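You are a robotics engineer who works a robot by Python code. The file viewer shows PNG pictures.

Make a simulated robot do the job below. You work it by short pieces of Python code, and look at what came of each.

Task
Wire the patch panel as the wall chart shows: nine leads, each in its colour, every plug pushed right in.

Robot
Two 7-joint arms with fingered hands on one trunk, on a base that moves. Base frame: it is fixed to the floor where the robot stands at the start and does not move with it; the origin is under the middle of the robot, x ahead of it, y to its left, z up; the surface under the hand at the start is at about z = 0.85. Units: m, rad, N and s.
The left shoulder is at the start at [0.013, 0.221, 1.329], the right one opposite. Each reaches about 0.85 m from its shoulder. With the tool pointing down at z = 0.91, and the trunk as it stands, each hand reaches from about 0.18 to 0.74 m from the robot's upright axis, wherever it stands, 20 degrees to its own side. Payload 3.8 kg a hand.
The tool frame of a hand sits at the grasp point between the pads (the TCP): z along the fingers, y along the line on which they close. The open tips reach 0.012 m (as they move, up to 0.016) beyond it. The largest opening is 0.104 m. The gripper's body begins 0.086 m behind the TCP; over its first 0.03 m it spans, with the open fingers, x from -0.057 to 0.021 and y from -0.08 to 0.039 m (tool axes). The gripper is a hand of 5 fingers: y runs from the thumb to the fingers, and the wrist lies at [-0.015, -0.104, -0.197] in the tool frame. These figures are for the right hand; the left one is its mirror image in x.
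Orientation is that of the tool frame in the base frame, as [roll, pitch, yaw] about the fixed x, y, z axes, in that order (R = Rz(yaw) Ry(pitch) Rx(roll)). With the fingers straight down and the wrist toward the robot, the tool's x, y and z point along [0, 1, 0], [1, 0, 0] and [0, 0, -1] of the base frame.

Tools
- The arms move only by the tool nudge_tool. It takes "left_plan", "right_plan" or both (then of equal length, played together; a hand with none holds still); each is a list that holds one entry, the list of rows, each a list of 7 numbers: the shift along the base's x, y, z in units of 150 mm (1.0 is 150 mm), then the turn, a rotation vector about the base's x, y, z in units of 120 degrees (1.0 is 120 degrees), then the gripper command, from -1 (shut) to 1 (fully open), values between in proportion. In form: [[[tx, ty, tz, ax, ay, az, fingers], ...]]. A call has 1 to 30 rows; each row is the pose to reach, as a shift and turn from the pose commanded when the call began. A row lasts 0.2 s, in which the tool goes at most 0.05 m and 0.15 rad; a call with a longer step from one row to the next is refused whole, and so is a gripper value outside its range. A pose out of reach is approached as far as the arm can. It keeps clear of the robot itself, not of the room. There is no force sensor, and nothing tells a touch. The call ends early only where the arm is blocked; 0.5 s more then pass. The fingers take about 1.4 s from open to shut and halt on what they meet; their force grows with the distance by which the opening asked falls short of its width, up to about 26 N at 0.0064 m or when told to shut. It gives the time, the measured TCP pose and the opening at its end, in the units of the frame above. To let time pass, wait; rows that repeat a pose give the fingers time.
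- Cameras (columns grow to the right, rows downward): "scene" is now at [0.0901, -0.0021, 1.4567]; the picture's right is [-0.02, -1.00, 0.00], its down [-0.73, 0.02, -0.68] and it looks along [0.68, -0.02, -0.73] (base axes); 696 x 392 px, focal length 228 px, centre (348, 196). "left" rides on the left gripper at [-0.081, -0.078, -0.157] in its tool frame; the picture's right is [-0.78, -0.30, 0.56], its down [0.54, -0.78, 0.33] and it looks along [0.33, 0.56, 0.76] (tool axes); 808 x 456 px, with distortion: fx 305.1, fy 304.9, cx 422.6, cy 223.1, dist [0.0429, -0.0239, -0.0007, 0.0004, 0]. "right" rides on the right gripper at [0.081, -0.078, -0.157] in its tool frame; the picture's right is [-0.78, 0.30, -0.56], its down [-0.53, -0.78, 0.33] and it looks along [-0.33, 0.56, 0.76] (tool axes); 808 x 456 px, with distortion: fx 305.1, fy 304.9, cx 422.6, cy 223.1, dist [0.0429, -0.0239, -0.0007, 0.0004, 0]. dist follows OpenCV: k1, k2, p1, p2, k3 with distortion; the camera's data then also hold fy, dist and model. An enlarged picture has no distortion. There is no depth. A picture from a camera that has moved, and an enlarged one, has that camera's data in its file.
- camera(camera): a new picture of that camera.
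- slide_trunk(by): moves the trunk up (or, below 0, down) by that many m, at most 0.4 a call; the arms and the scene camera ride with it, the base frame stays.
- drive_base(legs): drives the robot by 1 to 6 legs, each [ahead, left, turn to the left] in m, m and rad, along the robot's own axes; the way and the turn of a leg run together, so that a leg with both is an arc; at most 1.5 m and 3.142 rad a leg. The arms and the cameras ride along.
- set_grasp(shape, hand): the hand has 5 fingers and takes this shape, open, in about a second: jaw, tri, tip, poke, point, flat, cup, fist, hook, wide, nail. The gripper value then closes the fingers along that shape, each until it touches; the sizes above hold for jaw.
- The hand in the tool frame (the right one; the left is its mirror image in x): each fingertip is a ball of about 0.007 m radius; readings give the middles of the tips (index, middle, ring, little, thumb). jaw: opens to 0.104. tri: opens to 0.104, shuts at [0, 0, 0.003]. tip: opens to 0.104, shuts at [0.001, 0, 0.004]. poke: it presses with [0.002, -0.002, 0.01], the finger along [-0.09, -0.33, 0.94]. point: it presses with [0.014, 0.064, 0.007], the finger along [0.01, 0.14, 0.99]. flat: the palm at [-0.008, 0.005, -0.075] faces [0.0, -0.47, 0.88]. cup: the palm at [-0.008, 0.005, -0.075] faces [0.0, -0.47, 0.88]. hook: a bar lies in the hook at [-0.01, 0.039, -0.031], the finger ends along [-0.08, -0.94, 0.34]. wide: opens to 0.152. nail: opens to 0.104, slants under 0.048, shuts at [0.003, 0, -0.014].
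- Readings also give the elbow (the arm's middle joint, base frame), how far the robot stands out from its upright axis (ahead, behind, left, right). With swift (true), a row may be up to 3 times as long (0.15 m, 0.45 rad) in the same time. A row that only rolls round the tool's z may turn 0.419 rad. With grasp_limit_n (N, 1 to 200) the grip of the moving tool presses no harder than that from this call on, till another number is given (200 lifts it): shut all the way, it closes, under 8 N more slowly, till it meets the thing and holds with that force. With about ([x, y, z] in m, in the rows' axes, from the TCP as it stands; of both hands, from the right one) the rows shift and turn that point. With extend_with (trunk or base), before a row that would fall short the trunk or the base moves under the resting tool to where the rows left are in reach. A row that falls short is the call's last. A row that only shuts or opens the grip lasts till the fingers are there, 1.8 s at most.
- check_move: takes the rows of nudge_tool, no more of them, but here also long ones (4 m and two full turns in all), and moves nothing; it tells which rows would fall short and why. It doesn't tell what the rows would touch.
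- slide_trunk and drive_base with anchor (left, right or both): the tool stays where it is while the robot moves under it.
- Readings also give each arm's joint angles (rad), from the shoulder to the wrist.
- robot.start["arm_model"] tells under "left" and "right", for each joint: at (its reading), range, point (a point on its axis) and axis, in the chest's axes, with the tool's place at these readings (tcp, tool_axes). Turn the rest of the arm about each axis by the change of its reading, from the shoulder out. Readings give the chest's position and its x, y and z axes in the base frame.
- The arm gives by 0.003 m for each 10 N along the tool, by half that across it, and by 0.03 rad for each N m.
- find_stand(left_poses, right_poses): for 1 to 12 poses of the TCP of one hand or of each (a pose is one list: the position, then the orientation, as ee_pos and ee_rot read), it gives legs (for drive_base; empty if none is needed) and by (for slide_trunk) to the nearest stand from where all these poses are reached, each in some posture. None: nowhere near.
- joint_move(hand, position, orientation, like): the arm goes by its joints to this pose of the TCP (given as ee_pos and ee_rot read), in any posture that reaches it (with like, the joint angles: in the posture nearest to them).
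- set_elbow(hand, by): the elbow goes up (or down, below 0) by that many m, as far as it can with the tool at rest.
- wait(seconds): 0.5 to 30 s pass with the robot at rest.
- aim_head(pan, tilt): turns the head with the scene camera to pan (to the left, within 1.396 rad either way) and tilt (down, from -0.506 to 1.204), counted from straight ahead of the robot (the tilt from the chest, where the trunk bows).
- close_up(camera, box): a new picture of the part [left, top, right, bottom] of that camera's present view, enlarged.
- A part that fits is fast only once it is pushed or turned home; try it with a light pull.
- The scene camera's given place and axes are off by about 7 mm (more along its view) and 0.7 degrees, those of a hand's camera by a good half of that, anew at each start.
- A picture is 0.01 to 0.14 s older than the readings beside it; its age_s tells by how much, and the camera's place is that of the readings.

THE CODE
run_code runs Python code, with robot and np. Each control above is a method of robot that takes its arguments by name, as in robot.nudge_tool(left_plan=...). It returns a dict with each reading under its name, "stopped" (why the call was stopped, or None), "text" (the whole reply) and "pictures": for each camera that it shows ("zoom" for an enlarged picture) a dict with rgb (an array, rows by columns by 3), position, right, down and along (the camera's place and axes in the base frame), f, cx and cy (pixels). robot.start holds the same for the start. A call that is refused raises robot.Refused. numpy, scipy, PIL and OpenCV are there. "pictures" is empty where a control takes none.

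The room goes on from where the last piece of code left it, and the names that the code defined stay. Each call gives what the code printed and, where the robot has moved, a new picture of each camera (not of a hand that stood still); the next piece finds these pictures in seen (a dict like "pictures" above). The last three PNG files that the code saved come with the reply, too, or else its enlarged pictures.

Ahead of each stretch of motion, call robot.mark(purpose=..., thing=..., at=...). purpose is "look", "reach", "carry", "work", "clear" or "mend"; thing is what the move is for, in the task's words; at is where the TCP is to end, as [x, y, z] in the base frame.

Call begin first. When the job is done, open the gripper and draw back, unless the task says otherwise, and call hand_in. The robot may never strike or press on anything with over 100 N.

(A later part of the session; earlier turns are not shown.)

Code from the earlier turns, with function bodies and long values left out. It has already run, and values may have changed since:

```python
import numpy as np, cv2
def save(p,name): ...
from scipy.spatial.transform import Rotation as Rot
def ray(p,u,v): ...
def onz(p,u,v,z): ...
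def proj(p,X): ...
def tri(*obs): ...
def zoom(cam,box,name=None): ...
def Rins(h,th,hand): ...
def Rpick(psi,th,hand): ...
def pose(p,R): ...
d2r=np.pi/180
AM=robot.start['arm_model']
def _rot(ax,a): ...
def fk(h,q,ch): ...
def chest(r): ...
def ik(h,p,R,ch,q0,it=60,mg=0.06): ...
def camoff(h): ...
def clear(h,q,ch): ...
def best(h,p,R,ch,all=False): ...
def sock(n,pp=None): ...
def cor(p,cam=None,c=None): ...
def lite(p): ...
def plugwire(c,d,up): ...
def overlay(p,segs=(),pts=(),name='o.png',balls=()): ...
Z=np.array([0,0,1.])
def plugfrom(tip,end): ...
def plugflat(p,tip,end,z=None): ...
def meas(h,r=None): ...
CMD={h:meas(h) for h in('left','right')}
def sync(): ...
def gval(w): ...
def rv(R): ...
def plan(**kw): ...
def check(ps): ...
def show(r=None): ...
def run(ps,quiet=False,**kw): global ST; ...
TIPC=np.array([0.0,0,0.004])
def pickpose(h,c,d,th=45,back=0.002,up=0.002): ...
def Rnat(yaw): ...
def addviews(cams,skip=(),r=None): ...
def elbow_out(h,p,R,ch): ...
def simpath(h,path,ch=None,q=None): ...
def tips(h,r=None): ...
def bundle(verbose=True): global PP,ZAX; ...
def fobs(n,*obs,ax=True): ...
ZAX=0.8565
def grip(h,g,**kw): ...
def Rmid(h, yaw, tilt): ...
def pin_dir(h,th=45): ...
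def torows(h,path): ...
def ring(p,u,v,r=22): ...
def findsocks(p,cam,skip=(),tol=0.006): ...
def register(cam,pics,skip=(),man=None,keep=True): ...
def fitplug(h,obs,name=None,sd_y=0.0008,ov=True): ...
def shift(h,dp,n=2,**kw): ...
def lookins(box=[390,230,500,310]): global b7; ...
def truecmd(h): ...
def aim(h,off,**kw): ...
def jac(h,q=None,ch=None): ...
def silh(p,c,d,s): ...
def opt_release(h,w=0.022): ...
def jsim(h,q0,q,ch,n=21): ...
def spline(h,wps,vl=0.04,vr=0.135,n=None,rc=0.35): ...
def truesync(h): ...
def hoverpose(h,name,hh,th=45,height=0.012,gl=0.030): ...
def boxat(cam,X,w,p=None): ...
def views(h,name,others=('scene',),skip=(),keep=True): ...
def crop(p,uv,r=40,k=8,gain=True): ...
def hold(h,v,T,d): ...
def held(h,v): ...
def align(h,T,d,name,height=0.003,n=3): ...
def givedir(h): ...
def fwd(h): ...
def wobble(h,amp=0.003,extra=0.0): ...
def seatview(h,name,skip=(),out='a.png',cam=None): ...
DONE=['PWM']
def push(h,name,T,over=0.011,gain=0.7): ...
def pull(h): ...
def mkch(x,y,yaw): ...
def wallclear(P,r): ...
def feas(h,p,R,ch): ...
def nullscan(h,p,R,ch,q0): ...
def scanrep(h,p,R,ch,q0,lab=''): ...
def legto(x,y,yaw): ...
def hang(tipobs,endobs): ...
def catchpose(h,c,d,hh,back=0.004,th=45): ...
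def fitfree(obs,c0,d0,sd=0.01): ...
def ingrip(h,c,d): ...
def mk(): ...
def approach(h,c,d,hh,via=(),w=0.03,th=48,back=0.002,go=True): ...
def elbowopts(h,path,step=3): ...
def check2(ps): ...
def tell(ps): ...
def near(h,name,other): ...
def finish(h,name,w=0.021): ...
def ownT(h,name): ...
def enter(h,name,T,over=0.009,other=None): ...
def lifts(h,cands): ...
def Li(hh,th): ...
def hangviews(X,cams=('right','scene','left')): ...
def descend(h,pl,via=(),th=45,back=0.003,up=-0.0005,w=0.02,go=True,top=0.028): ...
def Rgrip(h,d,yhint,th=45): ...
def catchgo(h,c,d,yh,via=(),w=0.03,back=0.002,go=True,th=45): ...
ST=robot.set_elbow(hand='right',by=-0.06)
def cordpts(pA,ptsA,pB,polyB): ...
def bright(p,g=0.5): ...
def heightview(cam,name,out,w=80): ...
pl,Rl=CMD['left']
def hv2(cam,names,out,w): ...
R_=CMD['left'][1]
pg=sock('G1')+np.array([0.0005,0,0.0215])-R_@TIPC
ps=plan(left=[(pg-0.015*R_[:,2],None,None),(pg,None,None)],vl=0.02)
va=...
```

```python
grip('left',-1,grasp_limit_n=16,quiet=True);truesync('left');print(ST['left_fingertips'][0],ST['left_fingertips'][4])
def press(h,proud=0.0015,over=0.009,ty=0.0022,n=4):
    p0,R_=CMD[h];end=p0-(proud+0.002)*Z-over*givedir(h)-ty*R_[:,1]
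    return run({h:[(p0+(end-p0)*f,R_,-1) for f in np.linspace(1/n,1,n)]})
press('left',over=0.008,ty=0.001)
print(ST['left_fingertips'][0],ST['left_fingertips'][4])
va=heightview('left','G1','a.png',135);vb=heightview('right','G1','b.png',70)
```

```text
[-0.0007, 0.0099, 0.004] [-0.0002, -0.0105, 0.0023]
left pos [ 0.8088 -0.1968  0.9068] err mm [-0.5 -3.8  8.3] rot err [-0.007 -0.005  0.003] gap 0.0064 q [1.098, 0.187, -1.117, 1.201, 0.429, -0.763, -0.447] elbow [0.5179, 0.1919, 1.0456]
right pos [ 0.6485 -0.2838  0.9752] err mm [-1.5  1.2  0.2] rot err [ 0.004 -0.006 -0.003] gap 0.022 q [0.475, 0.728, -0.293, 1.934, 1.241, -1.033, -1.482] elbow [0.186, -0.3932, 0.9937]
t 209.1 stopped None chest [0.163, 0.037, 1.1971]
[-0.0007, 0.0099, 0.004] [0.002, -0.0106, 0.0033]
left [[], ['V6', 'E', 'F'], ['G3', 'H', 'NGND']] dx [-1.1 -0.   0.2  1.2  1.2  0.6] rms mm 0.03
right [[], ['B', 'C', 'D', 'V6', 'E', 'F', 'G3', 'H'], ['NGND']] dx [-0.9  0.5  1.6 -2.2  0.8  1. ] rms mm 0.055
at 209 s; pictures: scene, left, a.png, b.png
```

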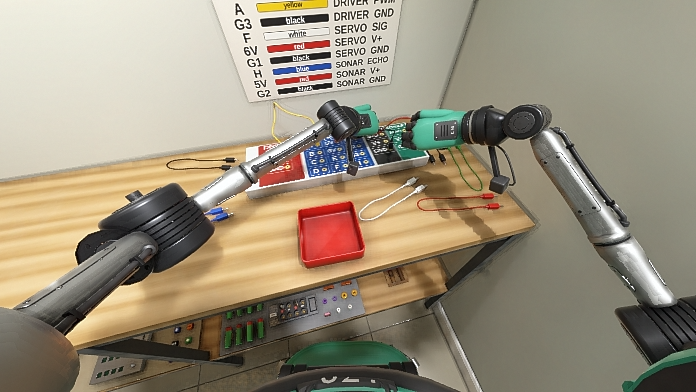

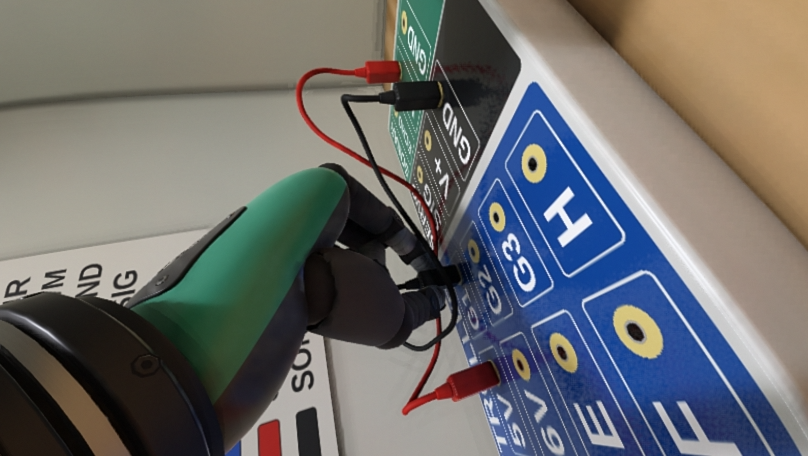

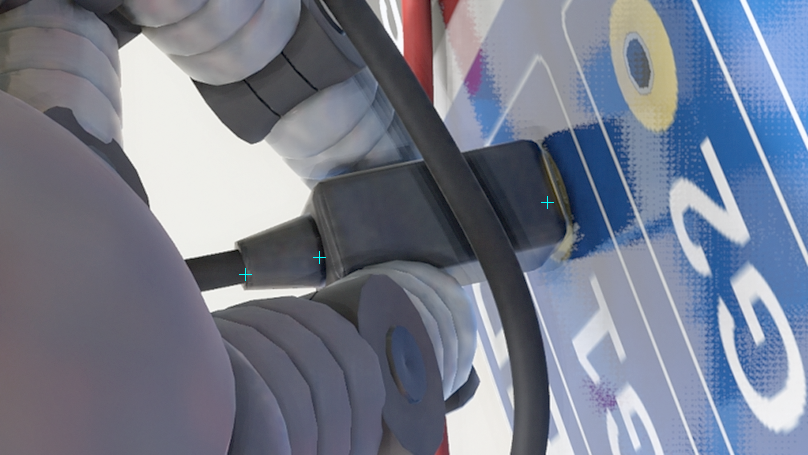

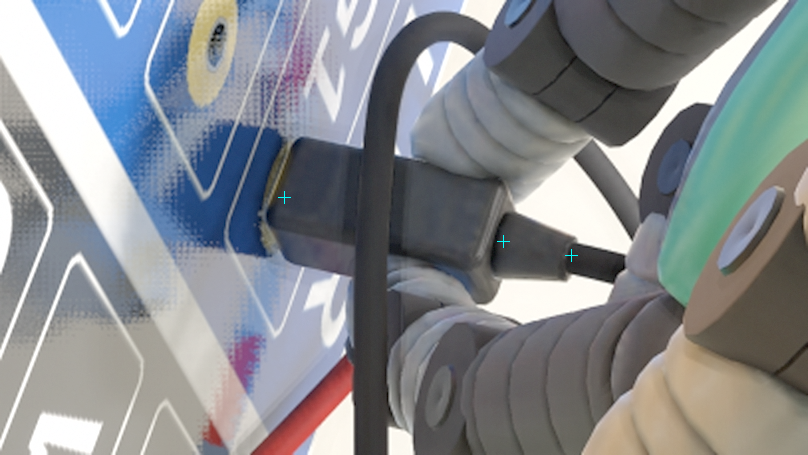

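```python
pull('left');va=heightview('left','G1','a.png',135);DONE.append('G1')
robot.mark(purpose='clear',thing='plug in G1',at=list(map(float,CMD['left'][0]-0.08*CMD['left'][1][:,2])))
grip('left',gval(0.021),quiet=True,grasp_limit_n=14);truesync('left')
ch=chest(ST);q0=np.array(ST['left_joint angles'])
for n in('SIG','SV','NGND','ECHO','F','H','G2','G3','V6'):
    row=[]
    for hh in(10,0,-10,-20,-30):
        p,R=hoverpose('left',n,hh,height=-0.02);q,e=ik('left',p,R,ch,q0)
        row.append('%d: e%.3f q4 %.2f cl %.2f'%(hh,e,q[3],clear('left',q,ch)))
    print(n,' | '.join(row))
print(AM['left']['lo'],AM['left']['hi'])
```

```text
left pos [ 0.8082 -0.1954  0.9081] err mm [-0.6  1.3 -4.1] rot err [0.003 0.004 0.005] gap 0.0064 q [1.107, 0.185, -1.115, 1.204, 0.442, -0.787, -0.45] elbow [0.5185, 0.1887, 1.0502]
right pos [ 0.6499 -0.2839  0.9748] err mm [-0.1  1.1 -0.2] rot err [ 0.005 -0.004 -0.001] gap 0.022 q [0.476, 0.728, -0.291, 1.936, 1.241, -1.033, -1.48] elbow [0.1872, -0.3983, 0.9973]
t 209.8 stopped None chest [0.1641, 0.0368, 1.1969]
left [[], ['V6', 'E', 'F'], ['G3', 'H', 'NGND']] dx [ 1.1  0.6 -0.3  1.2 -2.5 -0.7] rms mm 0.037
SIG 10: e0.000 q4 0.68 cl 0.07 | 0: e0.000 q4 0.76 cl 0.07 | -10: e0.000 q4 0.76 cl 0.07 | -20: e0.000 q4 0.69 cl 0.07 | -30: e0.000 q4 0.49 cl 0.07
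SV 10: e0.000 q4 0.93 cl 0.07 | 0: e0.000 q4 1.00 cl 0.07 | -10: e0.000 q4 1.01 cl 0.07 | -20: e0.000 q4 0.97 cl 0.07 | -30: e0.000 q4 0.86 cl 0.07
NGND 10: e0.008 q4 0.65 cl 0.07 | 0: e0.000 q4 0.69 cl 0.07 | -10: e0.000 q4 0.75 cl 0.07 | -20: e0.000 q4 0.73 cl 0.07 | -30: e0.000 q4 0.64 cl 0.07
ECHO 10: e0.048 q4 0.42 cl 0.07 | 0: e0.027 q4 0.40 cl 0.07 | -10: e0.094 q4 0.44 cl 0.05 | -20: e0.025 q4 0.25 cl 0.07 | -30: e0.068 q4 0.13 cl 0.04
F 10: e0.000 q4 1.78 cl 0.07 | 0: e0.000 q4 1.80 cl 0.07 | -10: e0.000 q4 1.78 cl 0.07 | -20: e0.000 q4 1.74 cl 0.07 | -30: e0.000 q4 1.67 cl 0.07
H 10: e0.000 q4 1.60 cl 0.07 | 0: e0.000 q4 1.63 cl 0.07 | -10: e0.000 q4 1.63 cl 0.07 | -20: e0.000 q4 1.60 cl 0.07 | -30: e0.000 q4 1.54 cl 0.07
G2 10: e0.000 q4 1.33 cl 0.07 | 0: e0.000 q4 1.36 cl 0.07 | -10: e0.000 q4 1.34 cl 0.07 | -20: e0.000 q4 1.29 cl 0.07 | -30: e0.000 q4 1.20 cl 0.07
G3 10: e0.000 q4 1.47 cl 0.07 | 0: e0.000 q4 1.50 cl 0.07 | -10: e0.000 q4 1.50 cl 0.07 | -20: e0.000 q4 1.46 cl 0.07 | -30: e0.000 q4 1.38 cl 0.07
V6 10: e0.000 q4 1.52 cl 0.07 | 0: e0.000 q4 1.53 cl 0.07 | -10: e0.000 q4 1.50 cl 0.07 | -20: e0.000 q4 1.44 cl 0.07 | -30: e0.000 q4 1.35 cl 0.07
[-1.1519 -0.4014 -2.5656  0.0349 -2.8623 -2.0071 -3.002 ] [2.9671 2.5656 2.5656 2.5133 2.8623 2.0071 3.002 ]
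at 211 s; pictures: scene, left, a.png
```

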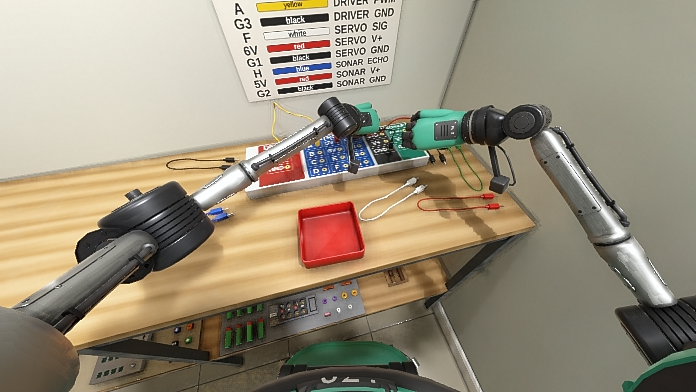

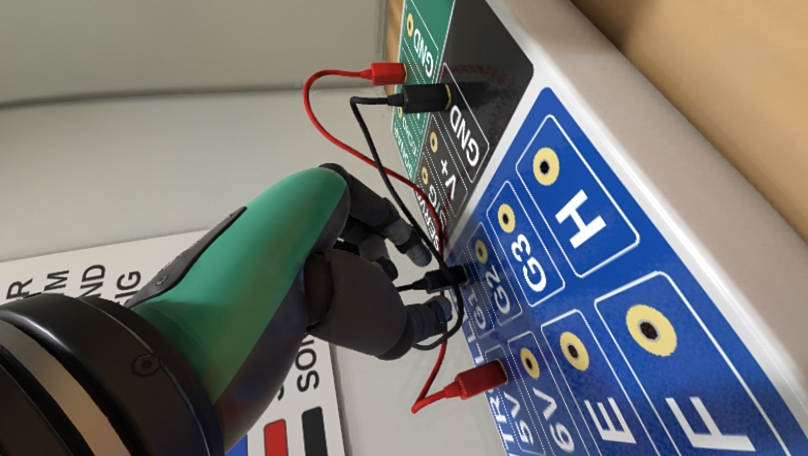

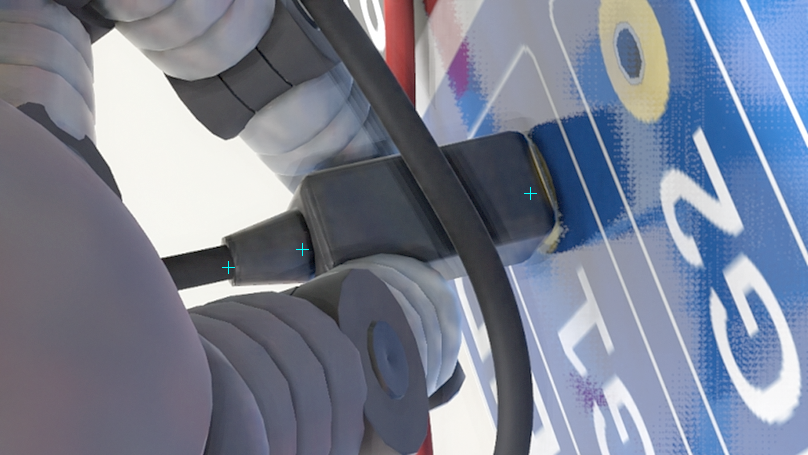

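```python
Xw=np.array([0.605,-0.305,ZAX])
full=robot.camera(camera='right')['pictures']['right']
Rz=register('right',[zoom('right',boxat('right',Xw,200,full)),zoom('right',boxat('right',sock('E'),330,full)),zoom('right',[0,216,440,456])],skip=DONE,keep=False)[0];save(Rz,'a.png')
full=robot.camera(camera='scene')['pictures']['scene']
S=register('scene',[zoom('scene',boxat('scene',Xw,116,full)),zoom('scene',boxat('scene',sock('E'),200,full))],skip=DONE,keep=False)[0];save(S,'b.png')
```

```text
right [[], ['B', 'C', 'D', 'V6', 'E', 'F', 'G3', 'H'], ['NGND']] dx [-0.5  0.6 -0.3 -0.9  1.5  0. ] rms mm 0.06
scene [['H'], ['DGND', 'B', 'C', 'D', 'V6', 'E', 'F', 'G3', 'H', 'SV']] dx [ 0.1  0.4 -0.9  0.8 -0.3  0.1] rms mm 0.024
at 211 s; pictures: a.png, b.png
```

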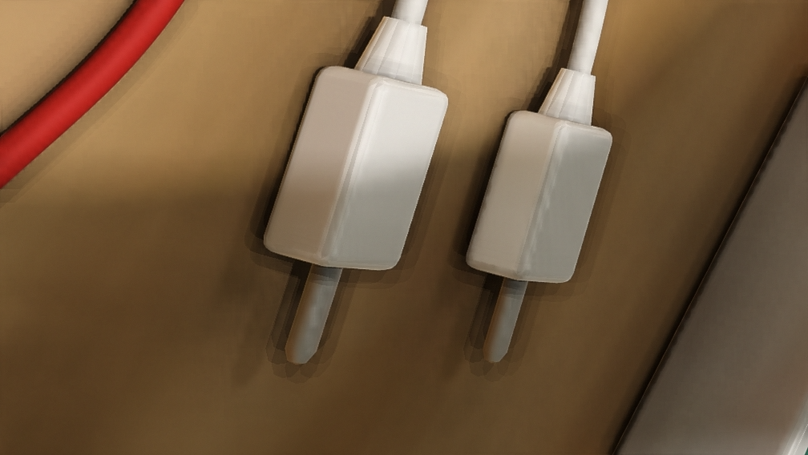

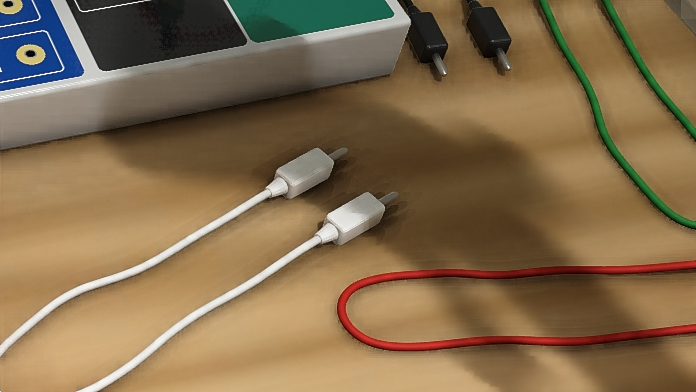

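```python
WA=plugflat(Rz,(492,362),(578,72));plugflat(S,(347,150),(268,193));print(tri((Rz,492,362),(S,347,150)))
WB=plugflat(Rz,(296,363),(405,21));plugflat(S,(398,194),(318,239));print(tri((Rz,296,363),(S,398,194)))
HS=np.array([(0,.012,.002,.009),(0,-.012,.002,.009),(.003,.025,-.025,.011),(0,.03,-.055,.013),(0,-.03,-.025,.012),(0,-.045,-.055,.018),(-.012,.015,-.05,.02),(-.035,.012,-.06,.02),(-.018,-.005,-.095,.04),(-.018,-.045,-.12,.04),(-.015,-.075,-.155,.04),(-.015,-.104,-.197,.052),(.081,-.078,-.165,.028),(.04,-.085,-.165,.015)])
def spheres(h,p,R,q=None,ch=None):
    s=HS.copy()
    if h=='left': s[:,0]*=-1
    out=np.c_[p+s[:,:3]@R.T,s[:,3]]
    if q is not None:
        pts=fk(h,q,chest(ST) if ch is None else ch)[2]
        out=np.vstack([out]+[np.r_[pts[3]+(pts[5]-pts[3])*f,0.07 if f==0 else 0.035] for f in(0,.25,.45,.65,.85)])
    return out
def sepa(A,B): return (np.linalg.norm(A[:,None,:3]-B[None,:,:3],axis=2)-A[:,None,3]-B[None,:,3]).min()
def losgap(a,b,Sp):
    v=b-a;t=np.clip((Sp[:,:3]-a)@v/(v@v),0,1);return (np.linalg.norm(a+t[:,None]*v-Sp[:,:3],axis=1)-Sp[:,3]).min()
CAMAX={'right':np.array([[-0.78,0.30,-0.56],[-0.53,-0.78,0.33],[-0.33,0.56,0.76]]),'left':np.array([[-0.78,-0.30,0.56],[0.54,-0.78,0.33],[0.33,0.56,0.76]])}
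def sees(h,p,R,X,others=()):
    o=p+R@camoff(h);c=CAMAX[h]@(R.T@(X-o))
    if c[2]<0.05: return -1
    u,v=422+305*c[0]/c[2],223+305*c[1]/c[2]
    if not(30<u<780 and 25<v<430): return -1
    return min([losgap(o,X,spheres(h,p,R)[:12])]+[losgap(o,X,s) for s in others])
ch=chest(ST);ql=np.array(ST['left_joint angles']);qr=np.array(ST['right_joint angles'])
Lp={}
for k,(p,R) in dict(A=pickpose('left',*WA),B=pickpose('left',*WB),F=hoverpose('left','F',0),SIG=hoverpose('left','SIG',-5),SV=hoverpose('left','SV',-5)).items():
    q,e=ik('left',p,R,ch,ql);Lp[k]=spheres('left',p,R,q);print(k,e,q.round(2))
Lp['Aup']=Lp['A']+[0,0,0.06,0];Lp['SIGup']=Lp['SIG']+[-0.03,0,0.06,0]
res=[]
for x in(0.56,0.6,0.64,0.68,0.72):
  for y in(-0.34,-0.37,-0.40,-0.43):
    for z in(1.0,1.05,1.1,1.15,1.2):
      for hh in(-25,-12,0):
        for th in(30,40,50):
            p=np.array([x,y,z]);R=Rins(hh*d2r,th*d2r,'right');S_=spheres('right',p,R)
            if (S_[:,1]-S_[:,3]+0.49+0.062*S_[:,0]).min()<0.025: continue
            sp=min(sepa(S_,v) for v in Lp.values())
            if sp<0.025: continue
            vis=[sees('right',p,R,sock(n)+0.012*Z,[Lp[n][2:]]) for n in('F','SIG','SV')]
            if min(vis)<0.003: continue
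            q,e=ik('right',p,R,ch,qr,25)
            if e>0: continue
            res.append((round(np.linalg.norm(p-CMD['right'][0]),3),x,y,z,hh,th,round(sp,3),round(clear('right',q,ch),3),np.round(vis,3)))
res.sort(key=lambda r:r[0]);print(len(res))
for r in res[:25]: print(r)
```

```text
centre [ 0.6243 -0.2928  0.8564] heading -74.5 len 0.0477
centre [ 0.6244 -0.2921  0.8564] heading -75.2 len 0.0479
(array([ 0.6317, -0.3186,  0.856 ]), [0.0001, 0.0001])
centre [ 0.5934 -0.3011  0.8564] heading -74.7 len 0.0477
centre [ 0.5936 -0.3006  0.8564] heading -75.5 len 0.0479
(array([ 0.6007, -0.327 ,  0.8561]), [0.0001, 0.0001])
A 0.0 [ 0.31 -0.34 -0.67  1.45 -0.63 -0.99  1.63]
B 0.0 [ 0.27 -0.34 -0.74  1.48 -0.68 -1.02  1.69]
F 0.0 [ 0.95  0.51 -1.09  1.84  0.4  -0.99 -0.32]
SIG 0.0 [ 1.25 -0.06 -1.14  0.84  0.71 -0.66 -0.72]
SV 0.0 [ 1.18  0.01 -1.14  1.06  0.57 -0.75 -0.57]
111
(np.float64(0.061), 0.64, -0.34, 1.0, -25, 30, np.float64(0.035), np.float64(0.015), array([0.013, 0.008, 0.016]))
(np.float64(0.061), 0.64, -0.34, 1.0, -25, 40, np.float64(0.029), np.float64(0.012), array([0.017, 0.019, 0.023]))
(np.float64(0.061), 0.64, -0.34, 1.0, -12, 40, np.float64(0.036), np.float64(0.009), array([0.018, 0.009, 0.017]))
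(np.float64(0.061), 0.64, -0.34, 1.0, -12, 50, np.float64(0.027), np.float64(0.01), array([0.022, 0.024, 0.025]))
(np.float64(0.061), 0.64, -0.34, 1.0, 0, 40, np.float64(0.044), np.float64(0.006), array([0.019, 0.004, 0.014]))
(np.float64(0.089), 0.64, -0.37, 1.0, -25, 30, np.float64(0.056), np.float64(0.009), array([0.014, 0.01 , 0.017]))
(np.float64(0.089), 0.64, -0.37, 1.0, -25, 40, np.float64(0.053), np.float64(0.007), array([0.018, 0.022, 0.021]))
(np.float64(0.089), 0.64, -0.37, 1.0, -25, 50, np.float64(0.043), np.float64(0.008), array([0.022, 0.027, 0.025]))
(np.float64(0.089), 0.64, -0.37, 1.0, -12, 50, np.float64(0.054), np.float64(0.004), array([0.023, 0.026, 0.024]))
(np.float64(0.094), 0.64, -0.34, 1.05, -25, 30, np.float64(0.042), np.float64(0.011), array([0.007, 0.017, 0.015]))
(np.float64(0.094), 0.64, -0.34, 1.05, -25, 40, np.float64(0.036), np.float64(0.007), array([0.011, 0.021, 0.018]))
(np.float64(0.094), 0.64, -0.34, 1.05, -12, 30, np.float64(0.048), np.float64(0.01), array([0.009, 0.014, 0.012]))
(np.float64(0.094), 0.64, -0.34, 1.05, -12, 40, np.float64(0.042), np.float64(0.005), array([0.012, 0.018, 0.016]))
(np.float64(0.094), 0.64, -0.34, 1.05, -12, 50, np.float64(0.03), np.float64(0.003), array([0.016, 0.022, 0.019]))
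(np.float64(0.094), 0.64, -0.34, 1.05, 0, 30, np.float64(0.05), np.float64(0.01), array([0.01 , 0.008, 0.009]))
(np.float64(0.094), 0.64, -0.34, 1.05, 0, 40, np.float64(0.05), np.float64(0.003), array([0.013, 0.016, 0.013]))
(np.float64(0.094), 0.68, -0.37, 1.0, -25, 30, np.float64(0.031), np.float64(0.024), array([0.012, 0.017, 0.014]))
(np.float64(0.094), 0.68, -0.37, 1.0, -12, 50, np.float64(0.038), np.float64(0.016), array([0.021, 0.023, 0.021]))
(np.float64(0.102), 0.6, -0.37, 1.0, -25, 40, np.float64(0.038), np.float64(-0.005), array([0.02 , 0.014, 0.021]))
(np.float64(0.102), 0.6, -0.37, 1.0, -25, 50, np.float64(0.032), np.float64(-0.003), array([0.023, 0.027, 0.027]))
(np.float64(0.106), 0.6, -0.34, 1.05, -25, 30, np.float64(0.031), np.float64(-0.003), array([0.01 , 0.01 , 0.018]))
(np.float64(0.106), 0.6, -0.34, 1.05, -12, 30, np.float64(0.03), np.float64(-0.004), array([0.011, 0.005, 0.013]))
(np.float64(0.114), 0.64, -0.37, 1.05, -25, 30, np.float64(0.058), np.float64(0.005), array([0.008, 0.016, 0.013]))
(np.float64(0.114), 0.64, -0.37, 1.05, -25, 40, np.float64(0.059), np.float64(0.001), array([0.012, 0.019, 0.017]))
(np.float64(0.114), 0.64, -0.37, 1.05, -25, 50, np.float64(0.045), np.float64(0.001), array([0.016, 0.023, 0.02 ]))
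at 211 s; pictures: none, as the robot has not moved
```

```python
truesync('right');truesync('left')
PARK=(np.array([0.66,-0.37,1.015]),Rins(-22*d2r,45*d2r,'right'))
pr_=spline('right',[(PARK[0],PARK[1],None)])
elbowopts('right',pr_,step=2)
pl,Rl=CMD['left'];pp,Rp=pickpose('left',*WA,back=0.004,up=-0.0005)
Rm=Rot.from_rotvec(0.55*rv(Rp@Rl.T)).as_matrix()@Rl
wl=[(pl-0.075*Rl[:,2],None,None),([0.66,-0.21,0.985],Rm,None),(pp+0.028*Z,Rp,gval(0.02))]
ps=plan(left=wl,right=[(PARK[0],PARK[1],None),(None,None,None)]);tell(ps)
print([round(float(sepa(spheres('left',*a[:2]),spheres('right',*PARK))),3) for a in ps['left']])
print([round(float((spheres('left',*a[:2])[:,2]-spheres('left',*a[:2])[:,3]).min()),3) for a in ps['left']])
```

```text
by -0.053 [ 0.51 -0.28  0.35] 0.011 -> [ 0.3294 -0.2142  0.9726] 0.022 0.0
by -0.064 [ 0.46 -0.15  0.26] 0.005 -> [ 0.3114 -0.2414  0.9628] 0.015 0.0
by -0.070 [ 0.43 -0.01  0.17] 0.004 -> [ 0.2922 -0.271   0.9581] 0.011 0.0
by -0.069 [0.41 0.14 0.09] 0.044 -> [ 0.2724 -0.3023  0.9591] 0.043 0.0
by -0.062 [0.41 0.29 0.  ] 0.085 -> [ 0.2528 -0.3339  0.9665] 0.043 0.0
by -0.047 [ 0.41  0.44 -0.09] 0.092 -> [ 0.2344 -0.3646  0.9802] 0.043 0.0
by -0.027 [ 0.44  0.59 -0.18] 0.058 -> [ 0.2179 -0.3927  0.9997] 0.036 0.0
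by -0.001 [ 0.48  0.73 -0.29] 0.028 -> [ 0.2042 -0.417   1.0234] 0.011 0.0
by 0.026 [ 0.55  0.85 -0.42] 0.004 -> [ 0.1937 -0.4365  1.0493] -0.01 0.0
by 0.054 [ 0.64  0.96 -0.56] -0.014 -> [ 0.1864 -0.451   1.0749] -0.024 0.0
by 0.080 [ 0.75  1.04 -0.72] -0.027 -> [ 0.1818 -0.461   1.0984] -0.035 0.0
by 0.102 [ 0.88  1.1  -0.89] -0.035 -> [ 0.1791 -0.4676  1.1189] -0.041 0.0
every row is in reach
left 20 rows | sim err 0.000 clear -0.027 at 19 [0.3319 0.1124 0.9344] end q [ 0.38 -0.28 -0.74  1.51 -0.55 -1.1   1.67] elbow [0.3319 0.1124 0.9344]
right 20 rows | sim err 0.000 clear 0.011 at 18 [ 0.2042 -0.4171  1.0235] end q [ 0.62  0.78 -0.23  1.8   1.26 -1.15 -1.37] elbow [ 0.2042 -0.4171  1.0235]
[0.117, 0.097, 0.088, 0.087, 0.088, 0.089, 0.091, 0.09, 0.091, 0.092, 0.094, 0.095, 0.094, 0.093, 0.087, 0.079, 0.073, 0.069, 0.066, 0.066]
[0.915, 0.941, 0.954, 0.956, 0.957, 0.959, 0.96, 0.962, 0.964, 0.966, 0.968, 0.965, 0.955, 0.942, 0.93, 0.918, 0.906, 0.894, 0.882, 0.876]
at 211 s; pictures: scene
```

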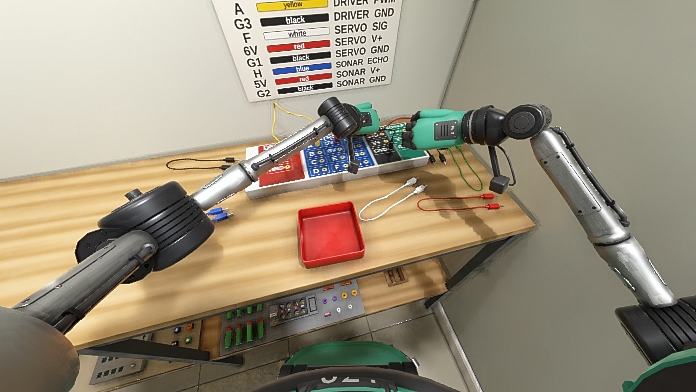

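```python
elbowopts('left',ps['left']+[(pp,Rp,0)],step=1)
```

```text
by -0.065 [ 0.71 -0.33 -0.21] 0.051 -> [0.3109 0.1067 0.9327] -0.045 0.0
by -0.066 [ 0.73 -0.27 -0.29] 0.057 -> [0.3109 0.1067 0.9327] -0.045 0.0
by -0.066 [ 0.75 -0.22 -0.36] 0.06 -> [0.3109 0.1067 0.9327] -0.045 0.0
by -0.064 [ 0.77 -0.17 -0.43] 0.06 -> [0.3109 0.1067 0.9327] -0.045 0.0
by -0.062 [ 0.79 -0.11 -0.5 ] 0.063 -> [0.3109 0.1067 0.9327] -0.045 0.0
by -0.058 [ 0.82 -0.07 -0.58] 0.066 -> [0.3109 0.1067 0.9327] -0.045 0.0
by -0.053 [ 0.86 -0.02 -0.65] 0.072 -> [0.3109 0.1067 0.9327] -0.045 0.0
by -0.046 [ 0.89  0.02 -0.72] 0.076 -> [0.3109 0.1067 0.9327] -0.045 0.0
by -0.039 [ 0.93  0.06 -0.8 ] 0.076 -> [0.3109 0.1067 0.9327] -0.045 0.0
by -0.031 [ 0.97  0.1  -0.88] 0.076 -> [0.3109 0.1067 0.9327] -0.045 0.0
by -0.021 [ 1.02  0.13 -0.96] 0.076 -> [0.3109 0.1067 0.9327] -0.045 0.0
by -0.012 [ 1.06  0.16 -1.03] 0.076 -> [0.3122 0.1074 0.9326] -0.044 0.0
by -0.001 [ 1.11  0.19 -1.11] 0.076 -> [0.3296 0.1172 0.9316] -0.031 0.0
by 0.010 [ 1.16  0.21 -1.19] 0.076 -> [0.3473 0.1261 0.9326] -0.016 0.0
by 0.022 [ 1.21  0.23 -1.27] 0.076 -> [0.3649 0.134  0.9355] -0.002 0.0
by 0.033 [ 1.26  0.24 -1.36] 0.076 -> [0.3822 0.1409 0.9401] 0.012 0.0
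by 0.046 [ 1.31  0.25 -1.44] 0.076 -> [0.3989 0.1466 0.9463] 0.025 0.0
by 0.058 [ 1.36  0.25 -1.52] 0.076 -> [0.4147 0.1513 0.9539] 0.035 0.0
by 0.070 [ 1.42  0.25 -1.6 ] 0.076 -> [0.4297 0.1548 0.9625] 0.039 0.0
by 0.083 [ 1.47  0.25 -1.68] 0.076 -> [0.4435 0.1573 0.9721] 0.047 0.0
by 0.095 [ 1.52  0.24 -1.76] 0.076 -> [0.4561 0.1589 0.9824] 0.056 0.0
by 0.107 [ 1.57  0.23 -1.84] 0.076 -> [0.4676 0.1596 0.9931] 0.067 0.0
by 0.119 [ 1.62  0.22 -1.92] 0.076 -> [0.4779 0.1595 1.0042] 0.077 0.0
at 211 s; pictures: none, as the robot has not moved
```

```python
robot.mark(purpose='clear',thing='plug in G1',at=list(map(float,pl-0.075*Rl[:,2])))
ST=robot.set_elbow(hand='right',by=-0.04);truesync('right');truesync('left')
ps=plan(left=[(pl-0.075*Rl[:,2],None,None)],right=[(PARK[0],PARK[1],None)],vl=0.03)
if tell(ps):
    run(ps,quiet=True)
    robot.mark(purpose='reach',thing='first plug of the white lead',at=list(map(float,pp)))
    ST=robot.set_elbow(hand='left',by=0.09);show()
    v=descend('left',WA,via=[([0.66,-0.21,0.985],Rm,gval(0.02))],back=0.004)
```

```text
every row is in reach
left 5 rows | sim err 0.000 clear 0.083 at 0 [0.5186 0.1925 1.0491] end q [ 1.11  0.24 -1.1   1.49  0.4  -1.01 -0.35] elbow [0.5212 0.2031 1.0508]
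right 5 rows | sim err 0.000 clear 0.043 at 4 [ 0.2256 -0.379   0.9896] end q [ 0.58  0.58 -0.07  1.8   1.12 -1.32 -1.45] elbow [ 0.2256 -0.379   0.9896]
left pos [ 0.7538 -0.2029  0.9622] err mm [ 0.1 -1.6 -1.9] rot err [-0.     0.003  0.006] gap 0.0221 q [1.463, 0.316, -1.545, 1.487, 0.574, -0.869, -0.005] elbow [0.5551, 0.2159, 1.1365]
right pos [ 0.659  -0.3693  1.0143] err mm [-1.   0.7 -0.7] rot err [ 0.002 -0.003  0.002] gap 0.022 q [0.574, 0.578, -0.061, 1.801, 1.117, -1.318, -1.449] elbow [0.2264, -0.3801, 0.9881]
t 214.8 stopped None chest [0.1635, 0.0368, 1.1968]
every row is in reach
left 21 rows | sim err 0.000 clear 0.039 at 20 [0.4258 0.1541 0.9613] end q [ 0.7  -0.02 -1.13  1.45 -0.28 -1.18  2.09] elbow [0.4258 0.1541 0.9613]
left pos [ 0.6231 -0.2857  0.8599] err mm [0.6 0.5 1.1] rot err [-0.008 -0.001 -0.005] gap 0.0215 q [0.7, -0.012, -1.127, 1.459, -0.272, -1.173, 2.093] elbow [0.4283, 0.1552, 0.9613]
right pos [ 0.6601 -0.3693  1.014 ] err mm [ 0.1  0.7 -1. ] rot err [ 0.001 -0.004 -0.003] gap 0.022 q [0.572, 0.578, -0.061, 1.799, 1.117, -1.314, -1.452] elbow [0.225, -0.3759, 0.9931]
t 219.3 stopped None chest [0.1633, 0.039, 1.1975]
(array([ 0.6407, -0.2842,  0.8565]), array([ 0.6066, -0.2934,  0.8585]))
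at 219 s; pictures: scene, right, left, a.png
```

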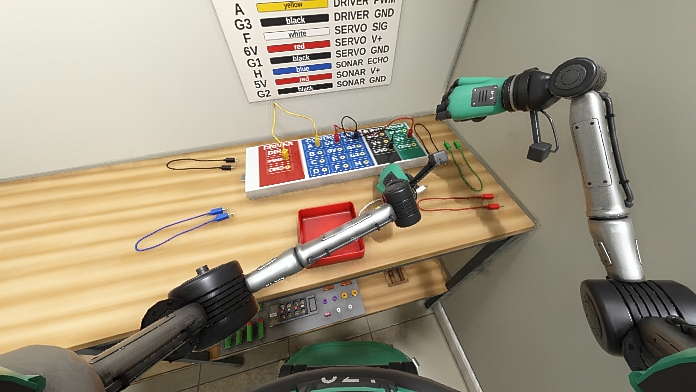

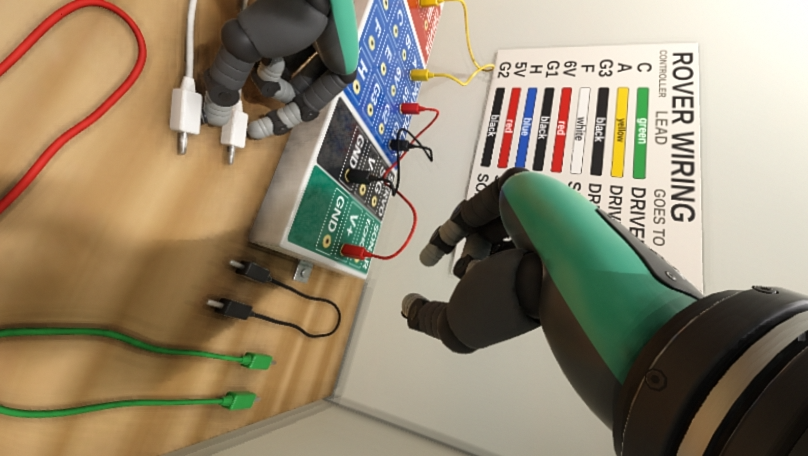

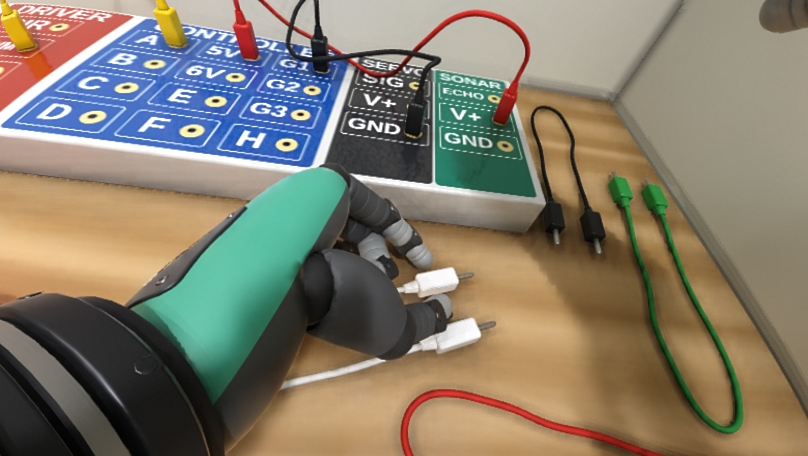

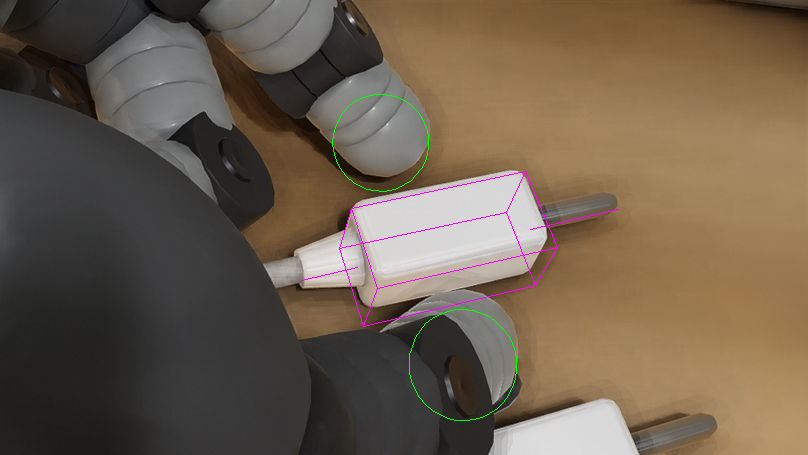

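```python
grip('left',-1,grasp_limit_n=14);truesync('left')
v=cor(zoom('left',[360,230,495,330]),'left');overlay(v,balls=[(t,.007) for t in tips('left')],name='a.png');print(ST['left_fingertips'][0],ST['left_fingertips'][4])
def slerp(Ra,Rb,f): return Rot.from_rotvec(f*rv(Rb@Ra.T)).as_matrix()@Ra
def lowest(h,path):
    out=[]
    for p,R,_ in path:
        s=spheres(h,p,R);x,y=s[:,0],s[:,1];r=s[:,3]
        g=np.full(len(s),0.85);g[(x>0.69+0.062*y-r)&(y<0.12+r)&(y>-0.39-r)]=0.886
        g[(x>0.46-r)&(x<0.62+r)&(y>-0.125-r)&(y<0.04+r)]=0.886
        out.append(round(float((s[:,2]-r-g).min()),3))
    return out
pl,Rl=CMD['left'];ph,Rh=hoverpose('left','F',-5)
wl=[(pl+0.04*Z,Rl,None),([0.655,-0.215,0.965],slerp(Rl,Rh,0.5),None),(ph+0.03*Z,Rh,None),(ph,Rh,None)]
ps=plan(left=wl);tell(ps);print(lowest('left',ps['left']))
```

```text
left pos [ 0.6235 -0.2855  0.8601] err mm [1.  0.7 1.3] rot err [-0.008 -0.001 -0.004] gap 0.0091 q [0.7, -0.012, -1.127, 1.461, -0.274, -1.175, 2.093] elbow [0.4283, 0.1552, 0.9613]
right pos [ 0.6603 -0.3693  1.0137] err mm [ 0.3  0.7 -1.3] rot err [ 0.001 -0.004 -0.003] gap 0.022 q [0.572, 0.578, -0.061, 1.799, 1.117, -1.314, -1.452] elbow [0.225, -0.3759, 0.9931]
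t 220.0 stopped None chest [0.1635, 0.0389, 1.1974]
[0.0, 0.0132, 0.0038] [-0.0014, -0.0124, 0.0039]
every row is in reach
left 20 rows | sim err 0.000 clear 0.042 at 0 [0.4291 0.1533 0.9653] end q [ 1.44  0.62 -1.64  1.83  0.53 -0.73  0.02] elbow [0.5459 0.3052 1.1352]
[0.018, 0.04, 0.048, 0.055, 0.062, 0.069, 0.076, 0.083, 0.091, 0.097, 0.073, 0.072, 0.071, 0.062, 0.063, 0.063, 0.063, 0.064, 0.053, 0.034]
at 220 s; pictures: scene, left, a.png
```

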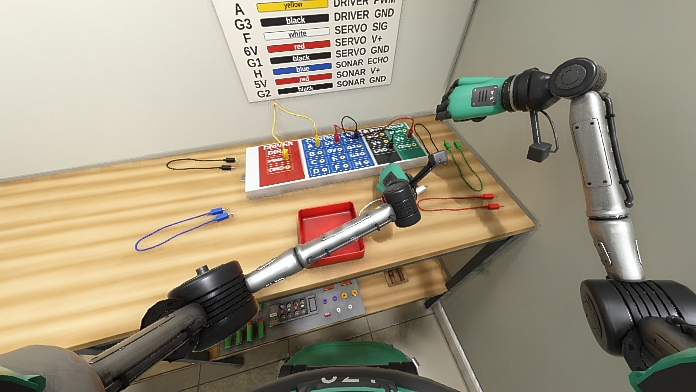

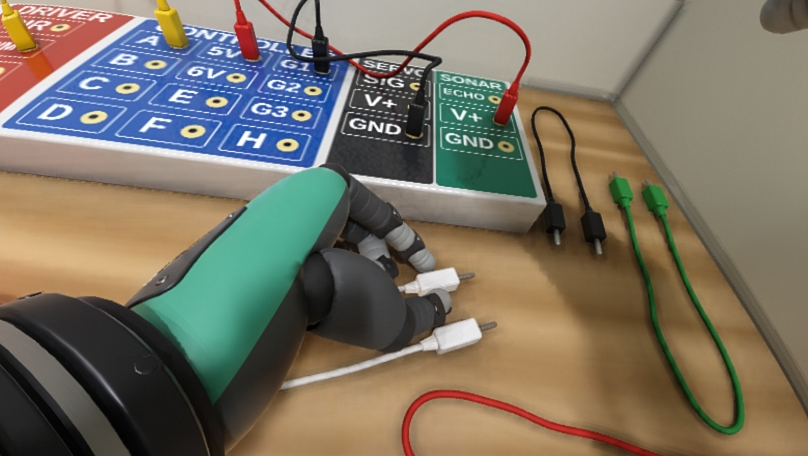

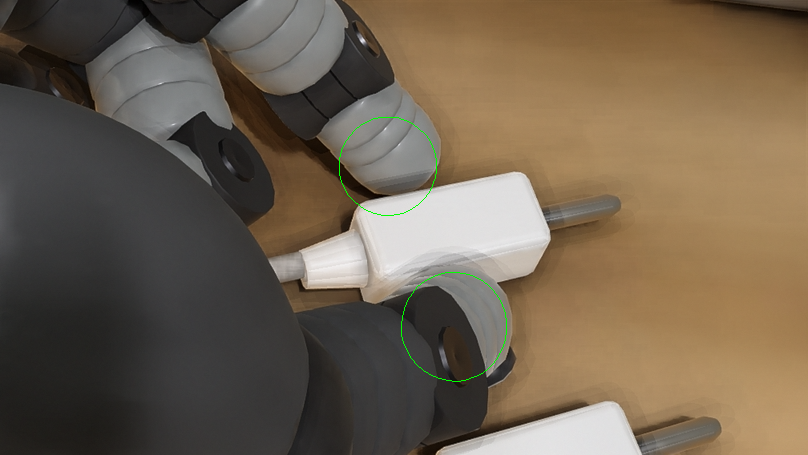

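```python
robot.mark(purpose='carry',thing='white lead to F',at=list(map(float,ph)))
ps['left']=[(pl,Rl,-1),(pl+0.004*Z,Rl,-1)]+ps['left']
run(ps);print(ST['left_fingertips'][0],ST['left_fingertips'][4])
vo,v2=views('left','F',others=('right',),skip=DONE)
```

```text
left pos [ 0.7075 -0.1327  0.9323] err mm [-0.  -0.7  1.6] rot err [0.008 0.005 0.008] gap 0.0083 q [1.452, 0.616, -1.646, 1.827, 0.55, -0.742, 0.017] elbow [0.5513, 0.3028, 1.139]
right pos [ 0.6606 -0.3696  1.0137] err mm [ 0.6  0.4 -1.3] rot err [ 0.    -0.002 -0.001] gap 0.022 q [0.574, 0.578, -0.061, 1.801, 1.117, -1.316, -1.45] elbow [0.2254, -0.3808, 0.9876]
t 225.0 stopped None chest [0.1638, 0.0379, 1.1979]
[-0.0009, 0.0103, 0.0029] [-0.0005, -0.0122, 0.0027]
left [['E', 'F', 'G2'], ['H'], ['B', 'V6', 'E', 'F', 'G2', 'G3']] dx [-0.9  1.3  0.8 -0.3 -1.2 -1.4] rms mm 0.025
right [['E', 'F'], ['V6', 'E', 'F', 'G2', 'G3', 'H']] dx [-0.5  0.4  1.  -1.9  0.5 -0.1] rms mm 0.052
at 225 s; pictures: scene, left, a.png, b.png
```

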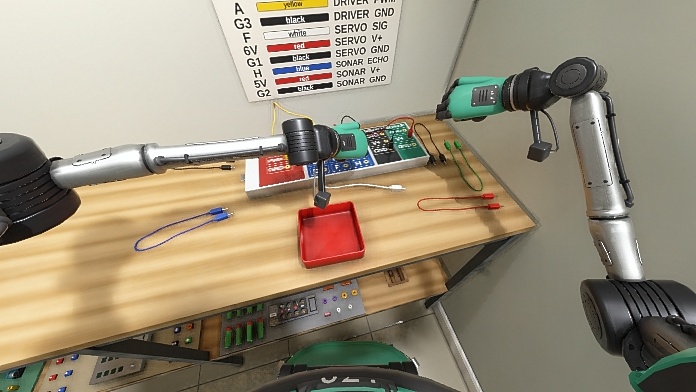

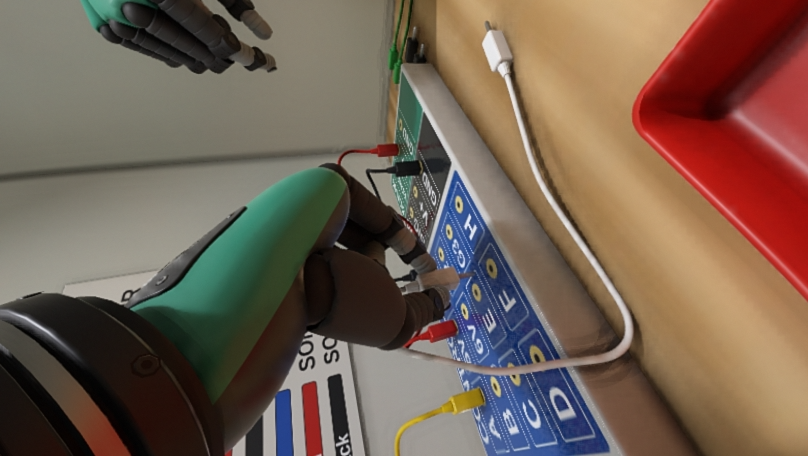

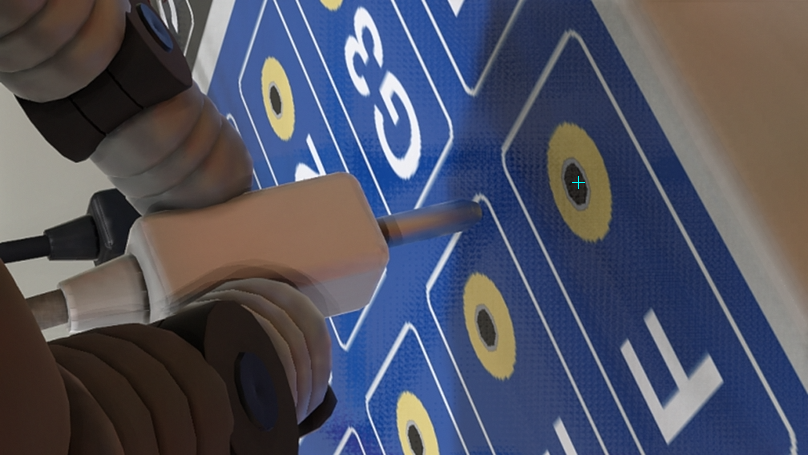

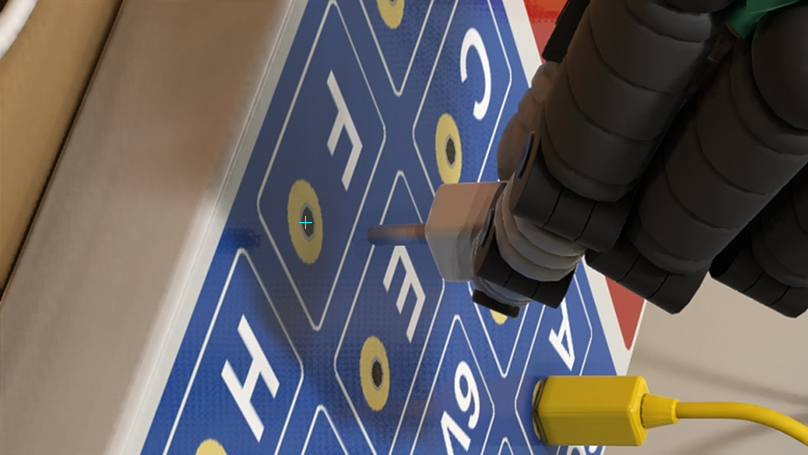

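```python
def stage2(h,name,obs,other,thing):
    T,d=fitplug(h,obs,name=name,ov=False);hold(h,obs[0][0],T,d)
    robot.mark(purpose='work',thing=thing,at=list(map(float,CMD[h][0]-0.026*Z)))
    align(h,T,d,name)
    return near(h,name,other)
T,d,vo,v2=stage2('left','F',[(vo,0,(482,210)),(vo,.048,(62,306)),(vo,None,(384,231)),(v2,0,(368,236)),(v2,None,(425,234))],'right','white plug into F')
```

```text
tip [ 0.7131 -0.1329  0.8972] dir [ 0.    -0.004 -1.   ] tilt deg 0.2 | tool tip [-0.0207  0.0001  0.0289] dir [-0.703   0.0115  0.7111] grip from tip 0.0326 off -0.0006 0.0041 res [-1.4  0.4 -0.2 -0.2  0.7 -1.6 -0.   0.4  0.3 -0.8  1.  -0. ]
offset mm [ 2.76 -0.71 11.4 ]
lag [ 0.0002  0.0004 -0.0021]
left pos [ 0.7047 -0.1321  0.9255] err mm [-0.   0.   1.6] rot err [0.    0.004 0.007] gap 0.0083 q [1.431, 0.62, -1.644, 1.833, 0.52, -0.74, 0.031] elbow [0.5438, 0.3053, 1.1315]
right pos [ 0.6606 -0.3697  1.0135] err mm [ 0.6  0.3 -1.5] rot err [ 0.    -0.002 -0.001] gap 0.022 q [0.572, 0.578, -0.061, 1.801, 1.117, -1.316, -1.45] elbow [0.2254, -0.3808, 0.9876]
t 226.1 stopped None chest [0.1638, 0.0379, 1.1979]
left [['E'], ['H', 'NGND'], ['D', 'V6', 'E', 'G3']] dx [-0.3 -0.2  0.8 -0.2  0.6 -0.8] rms mm 0.022
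right [['E'], ['V6', 'E', 'G2', 'G3', 'H']] dx [-0.4  0.4  0.9 -2.   0.5  0.1] rms mm 0.046
offset [-1.2  -0.66  4.6 ] dir [-0.0013 -0.0069 -1.    ]
at 226 s; pictures: scene, left, a.png, b.png
```

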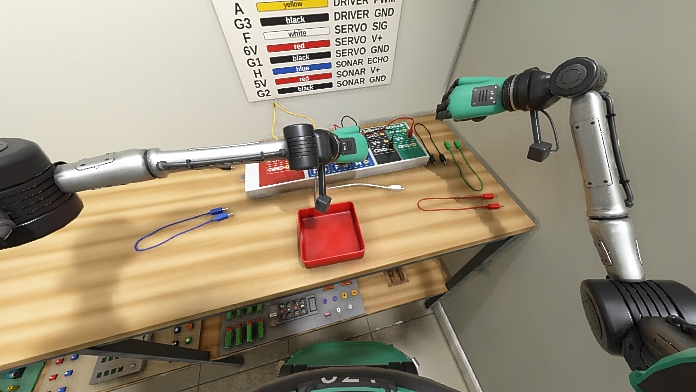

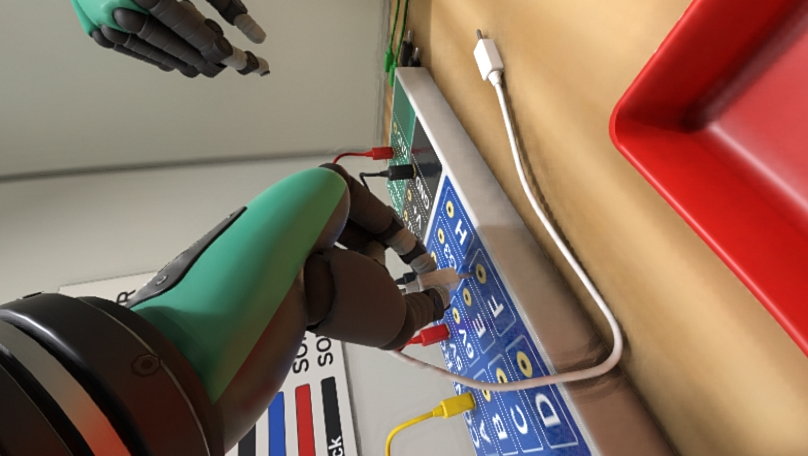

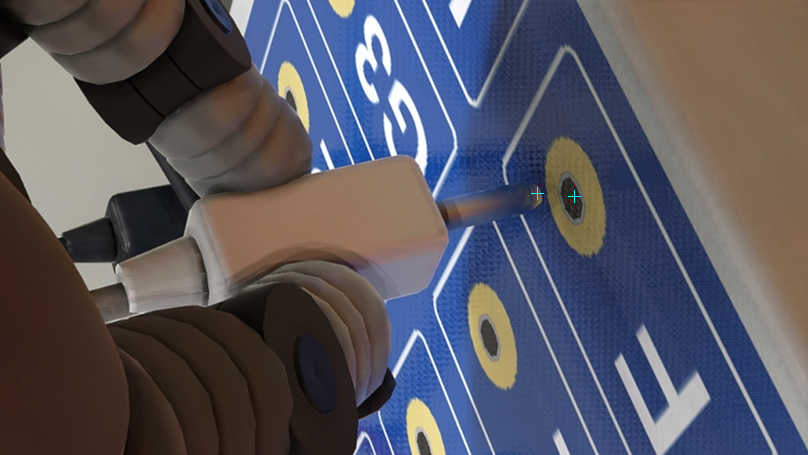

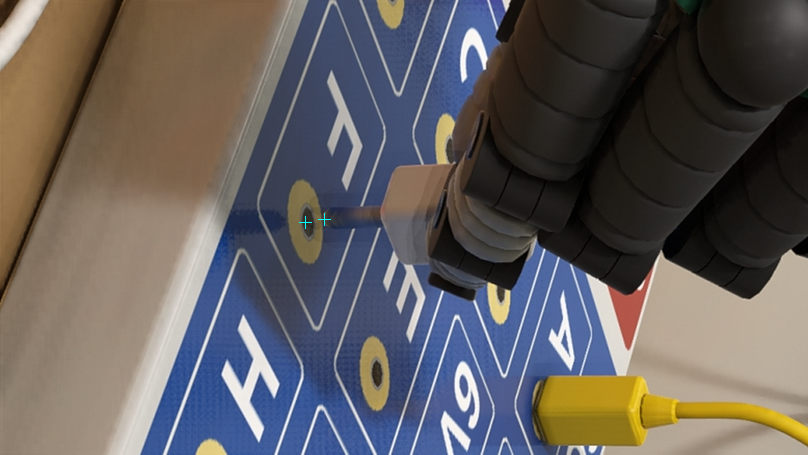

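```python
v=enter('left','F',T)
va=heightview('left','F','a.png',135);vb=heightview('right','F','b.png',80)
```

```text
left [['E'], ['H'], ['D', 'V6', 'E', 'G3']] dx [-0.7  0.6 -0.3  1.5  0.7  0.7] rms mm 0.03
offset [-0.14  0.11  2.37]
give [ 0.128  -0.2491  1.    ]
left pos [ 0.7018 -0.1304  0.9034] err mm [-3.2 -3.2  8.4] rot err [-0.006 -0.004 -0.001] gap 0.0078 q [1.374, 0.623, -1.644, 1.819, 0.44, -0.709, 0.052] elbow [0.5416, 0.3072, 1.1188]
right pos [ 0.6597 -0.3698  1.0137] err mm [-0.3  0.2 -1.3] rot err [-0.    -0.005 -0.003] gap 0.022 q [0.572, 0.578, -0.061, 1.801, 1.117, -1.314, -1.45] elbow [0.2254, -0.3808, 0.9876]
t 228.8 stopped None chest [0.1613, 0.0369, 1.1974]
left [[], ['H'], ['C', 'D']] dx [1.  0.7 0.5 0.8 0.9 0.5] rms mm 0.054
virtual tip [ -2.3   2.  -16.3] lag [ 2.9  3.3 -8.8]
[-0.0078, 0.0095, 0.0045] [0.0051, -0.0088, 0.0014]
left [[], ['D'], ['H']] dx [ 0.9  0.5  0.2 -0.3  1.2  0.6] rms mm 0.014
right [['B'], ['V6', 'E', 'G2', 'G3', 'H'], ['NGND']] dx [-0.9  0.3  1.6 -1.4  1.3  0.8] rms mm 0.049
at 229 s; pictures: scene, left, a.png, b.png
```

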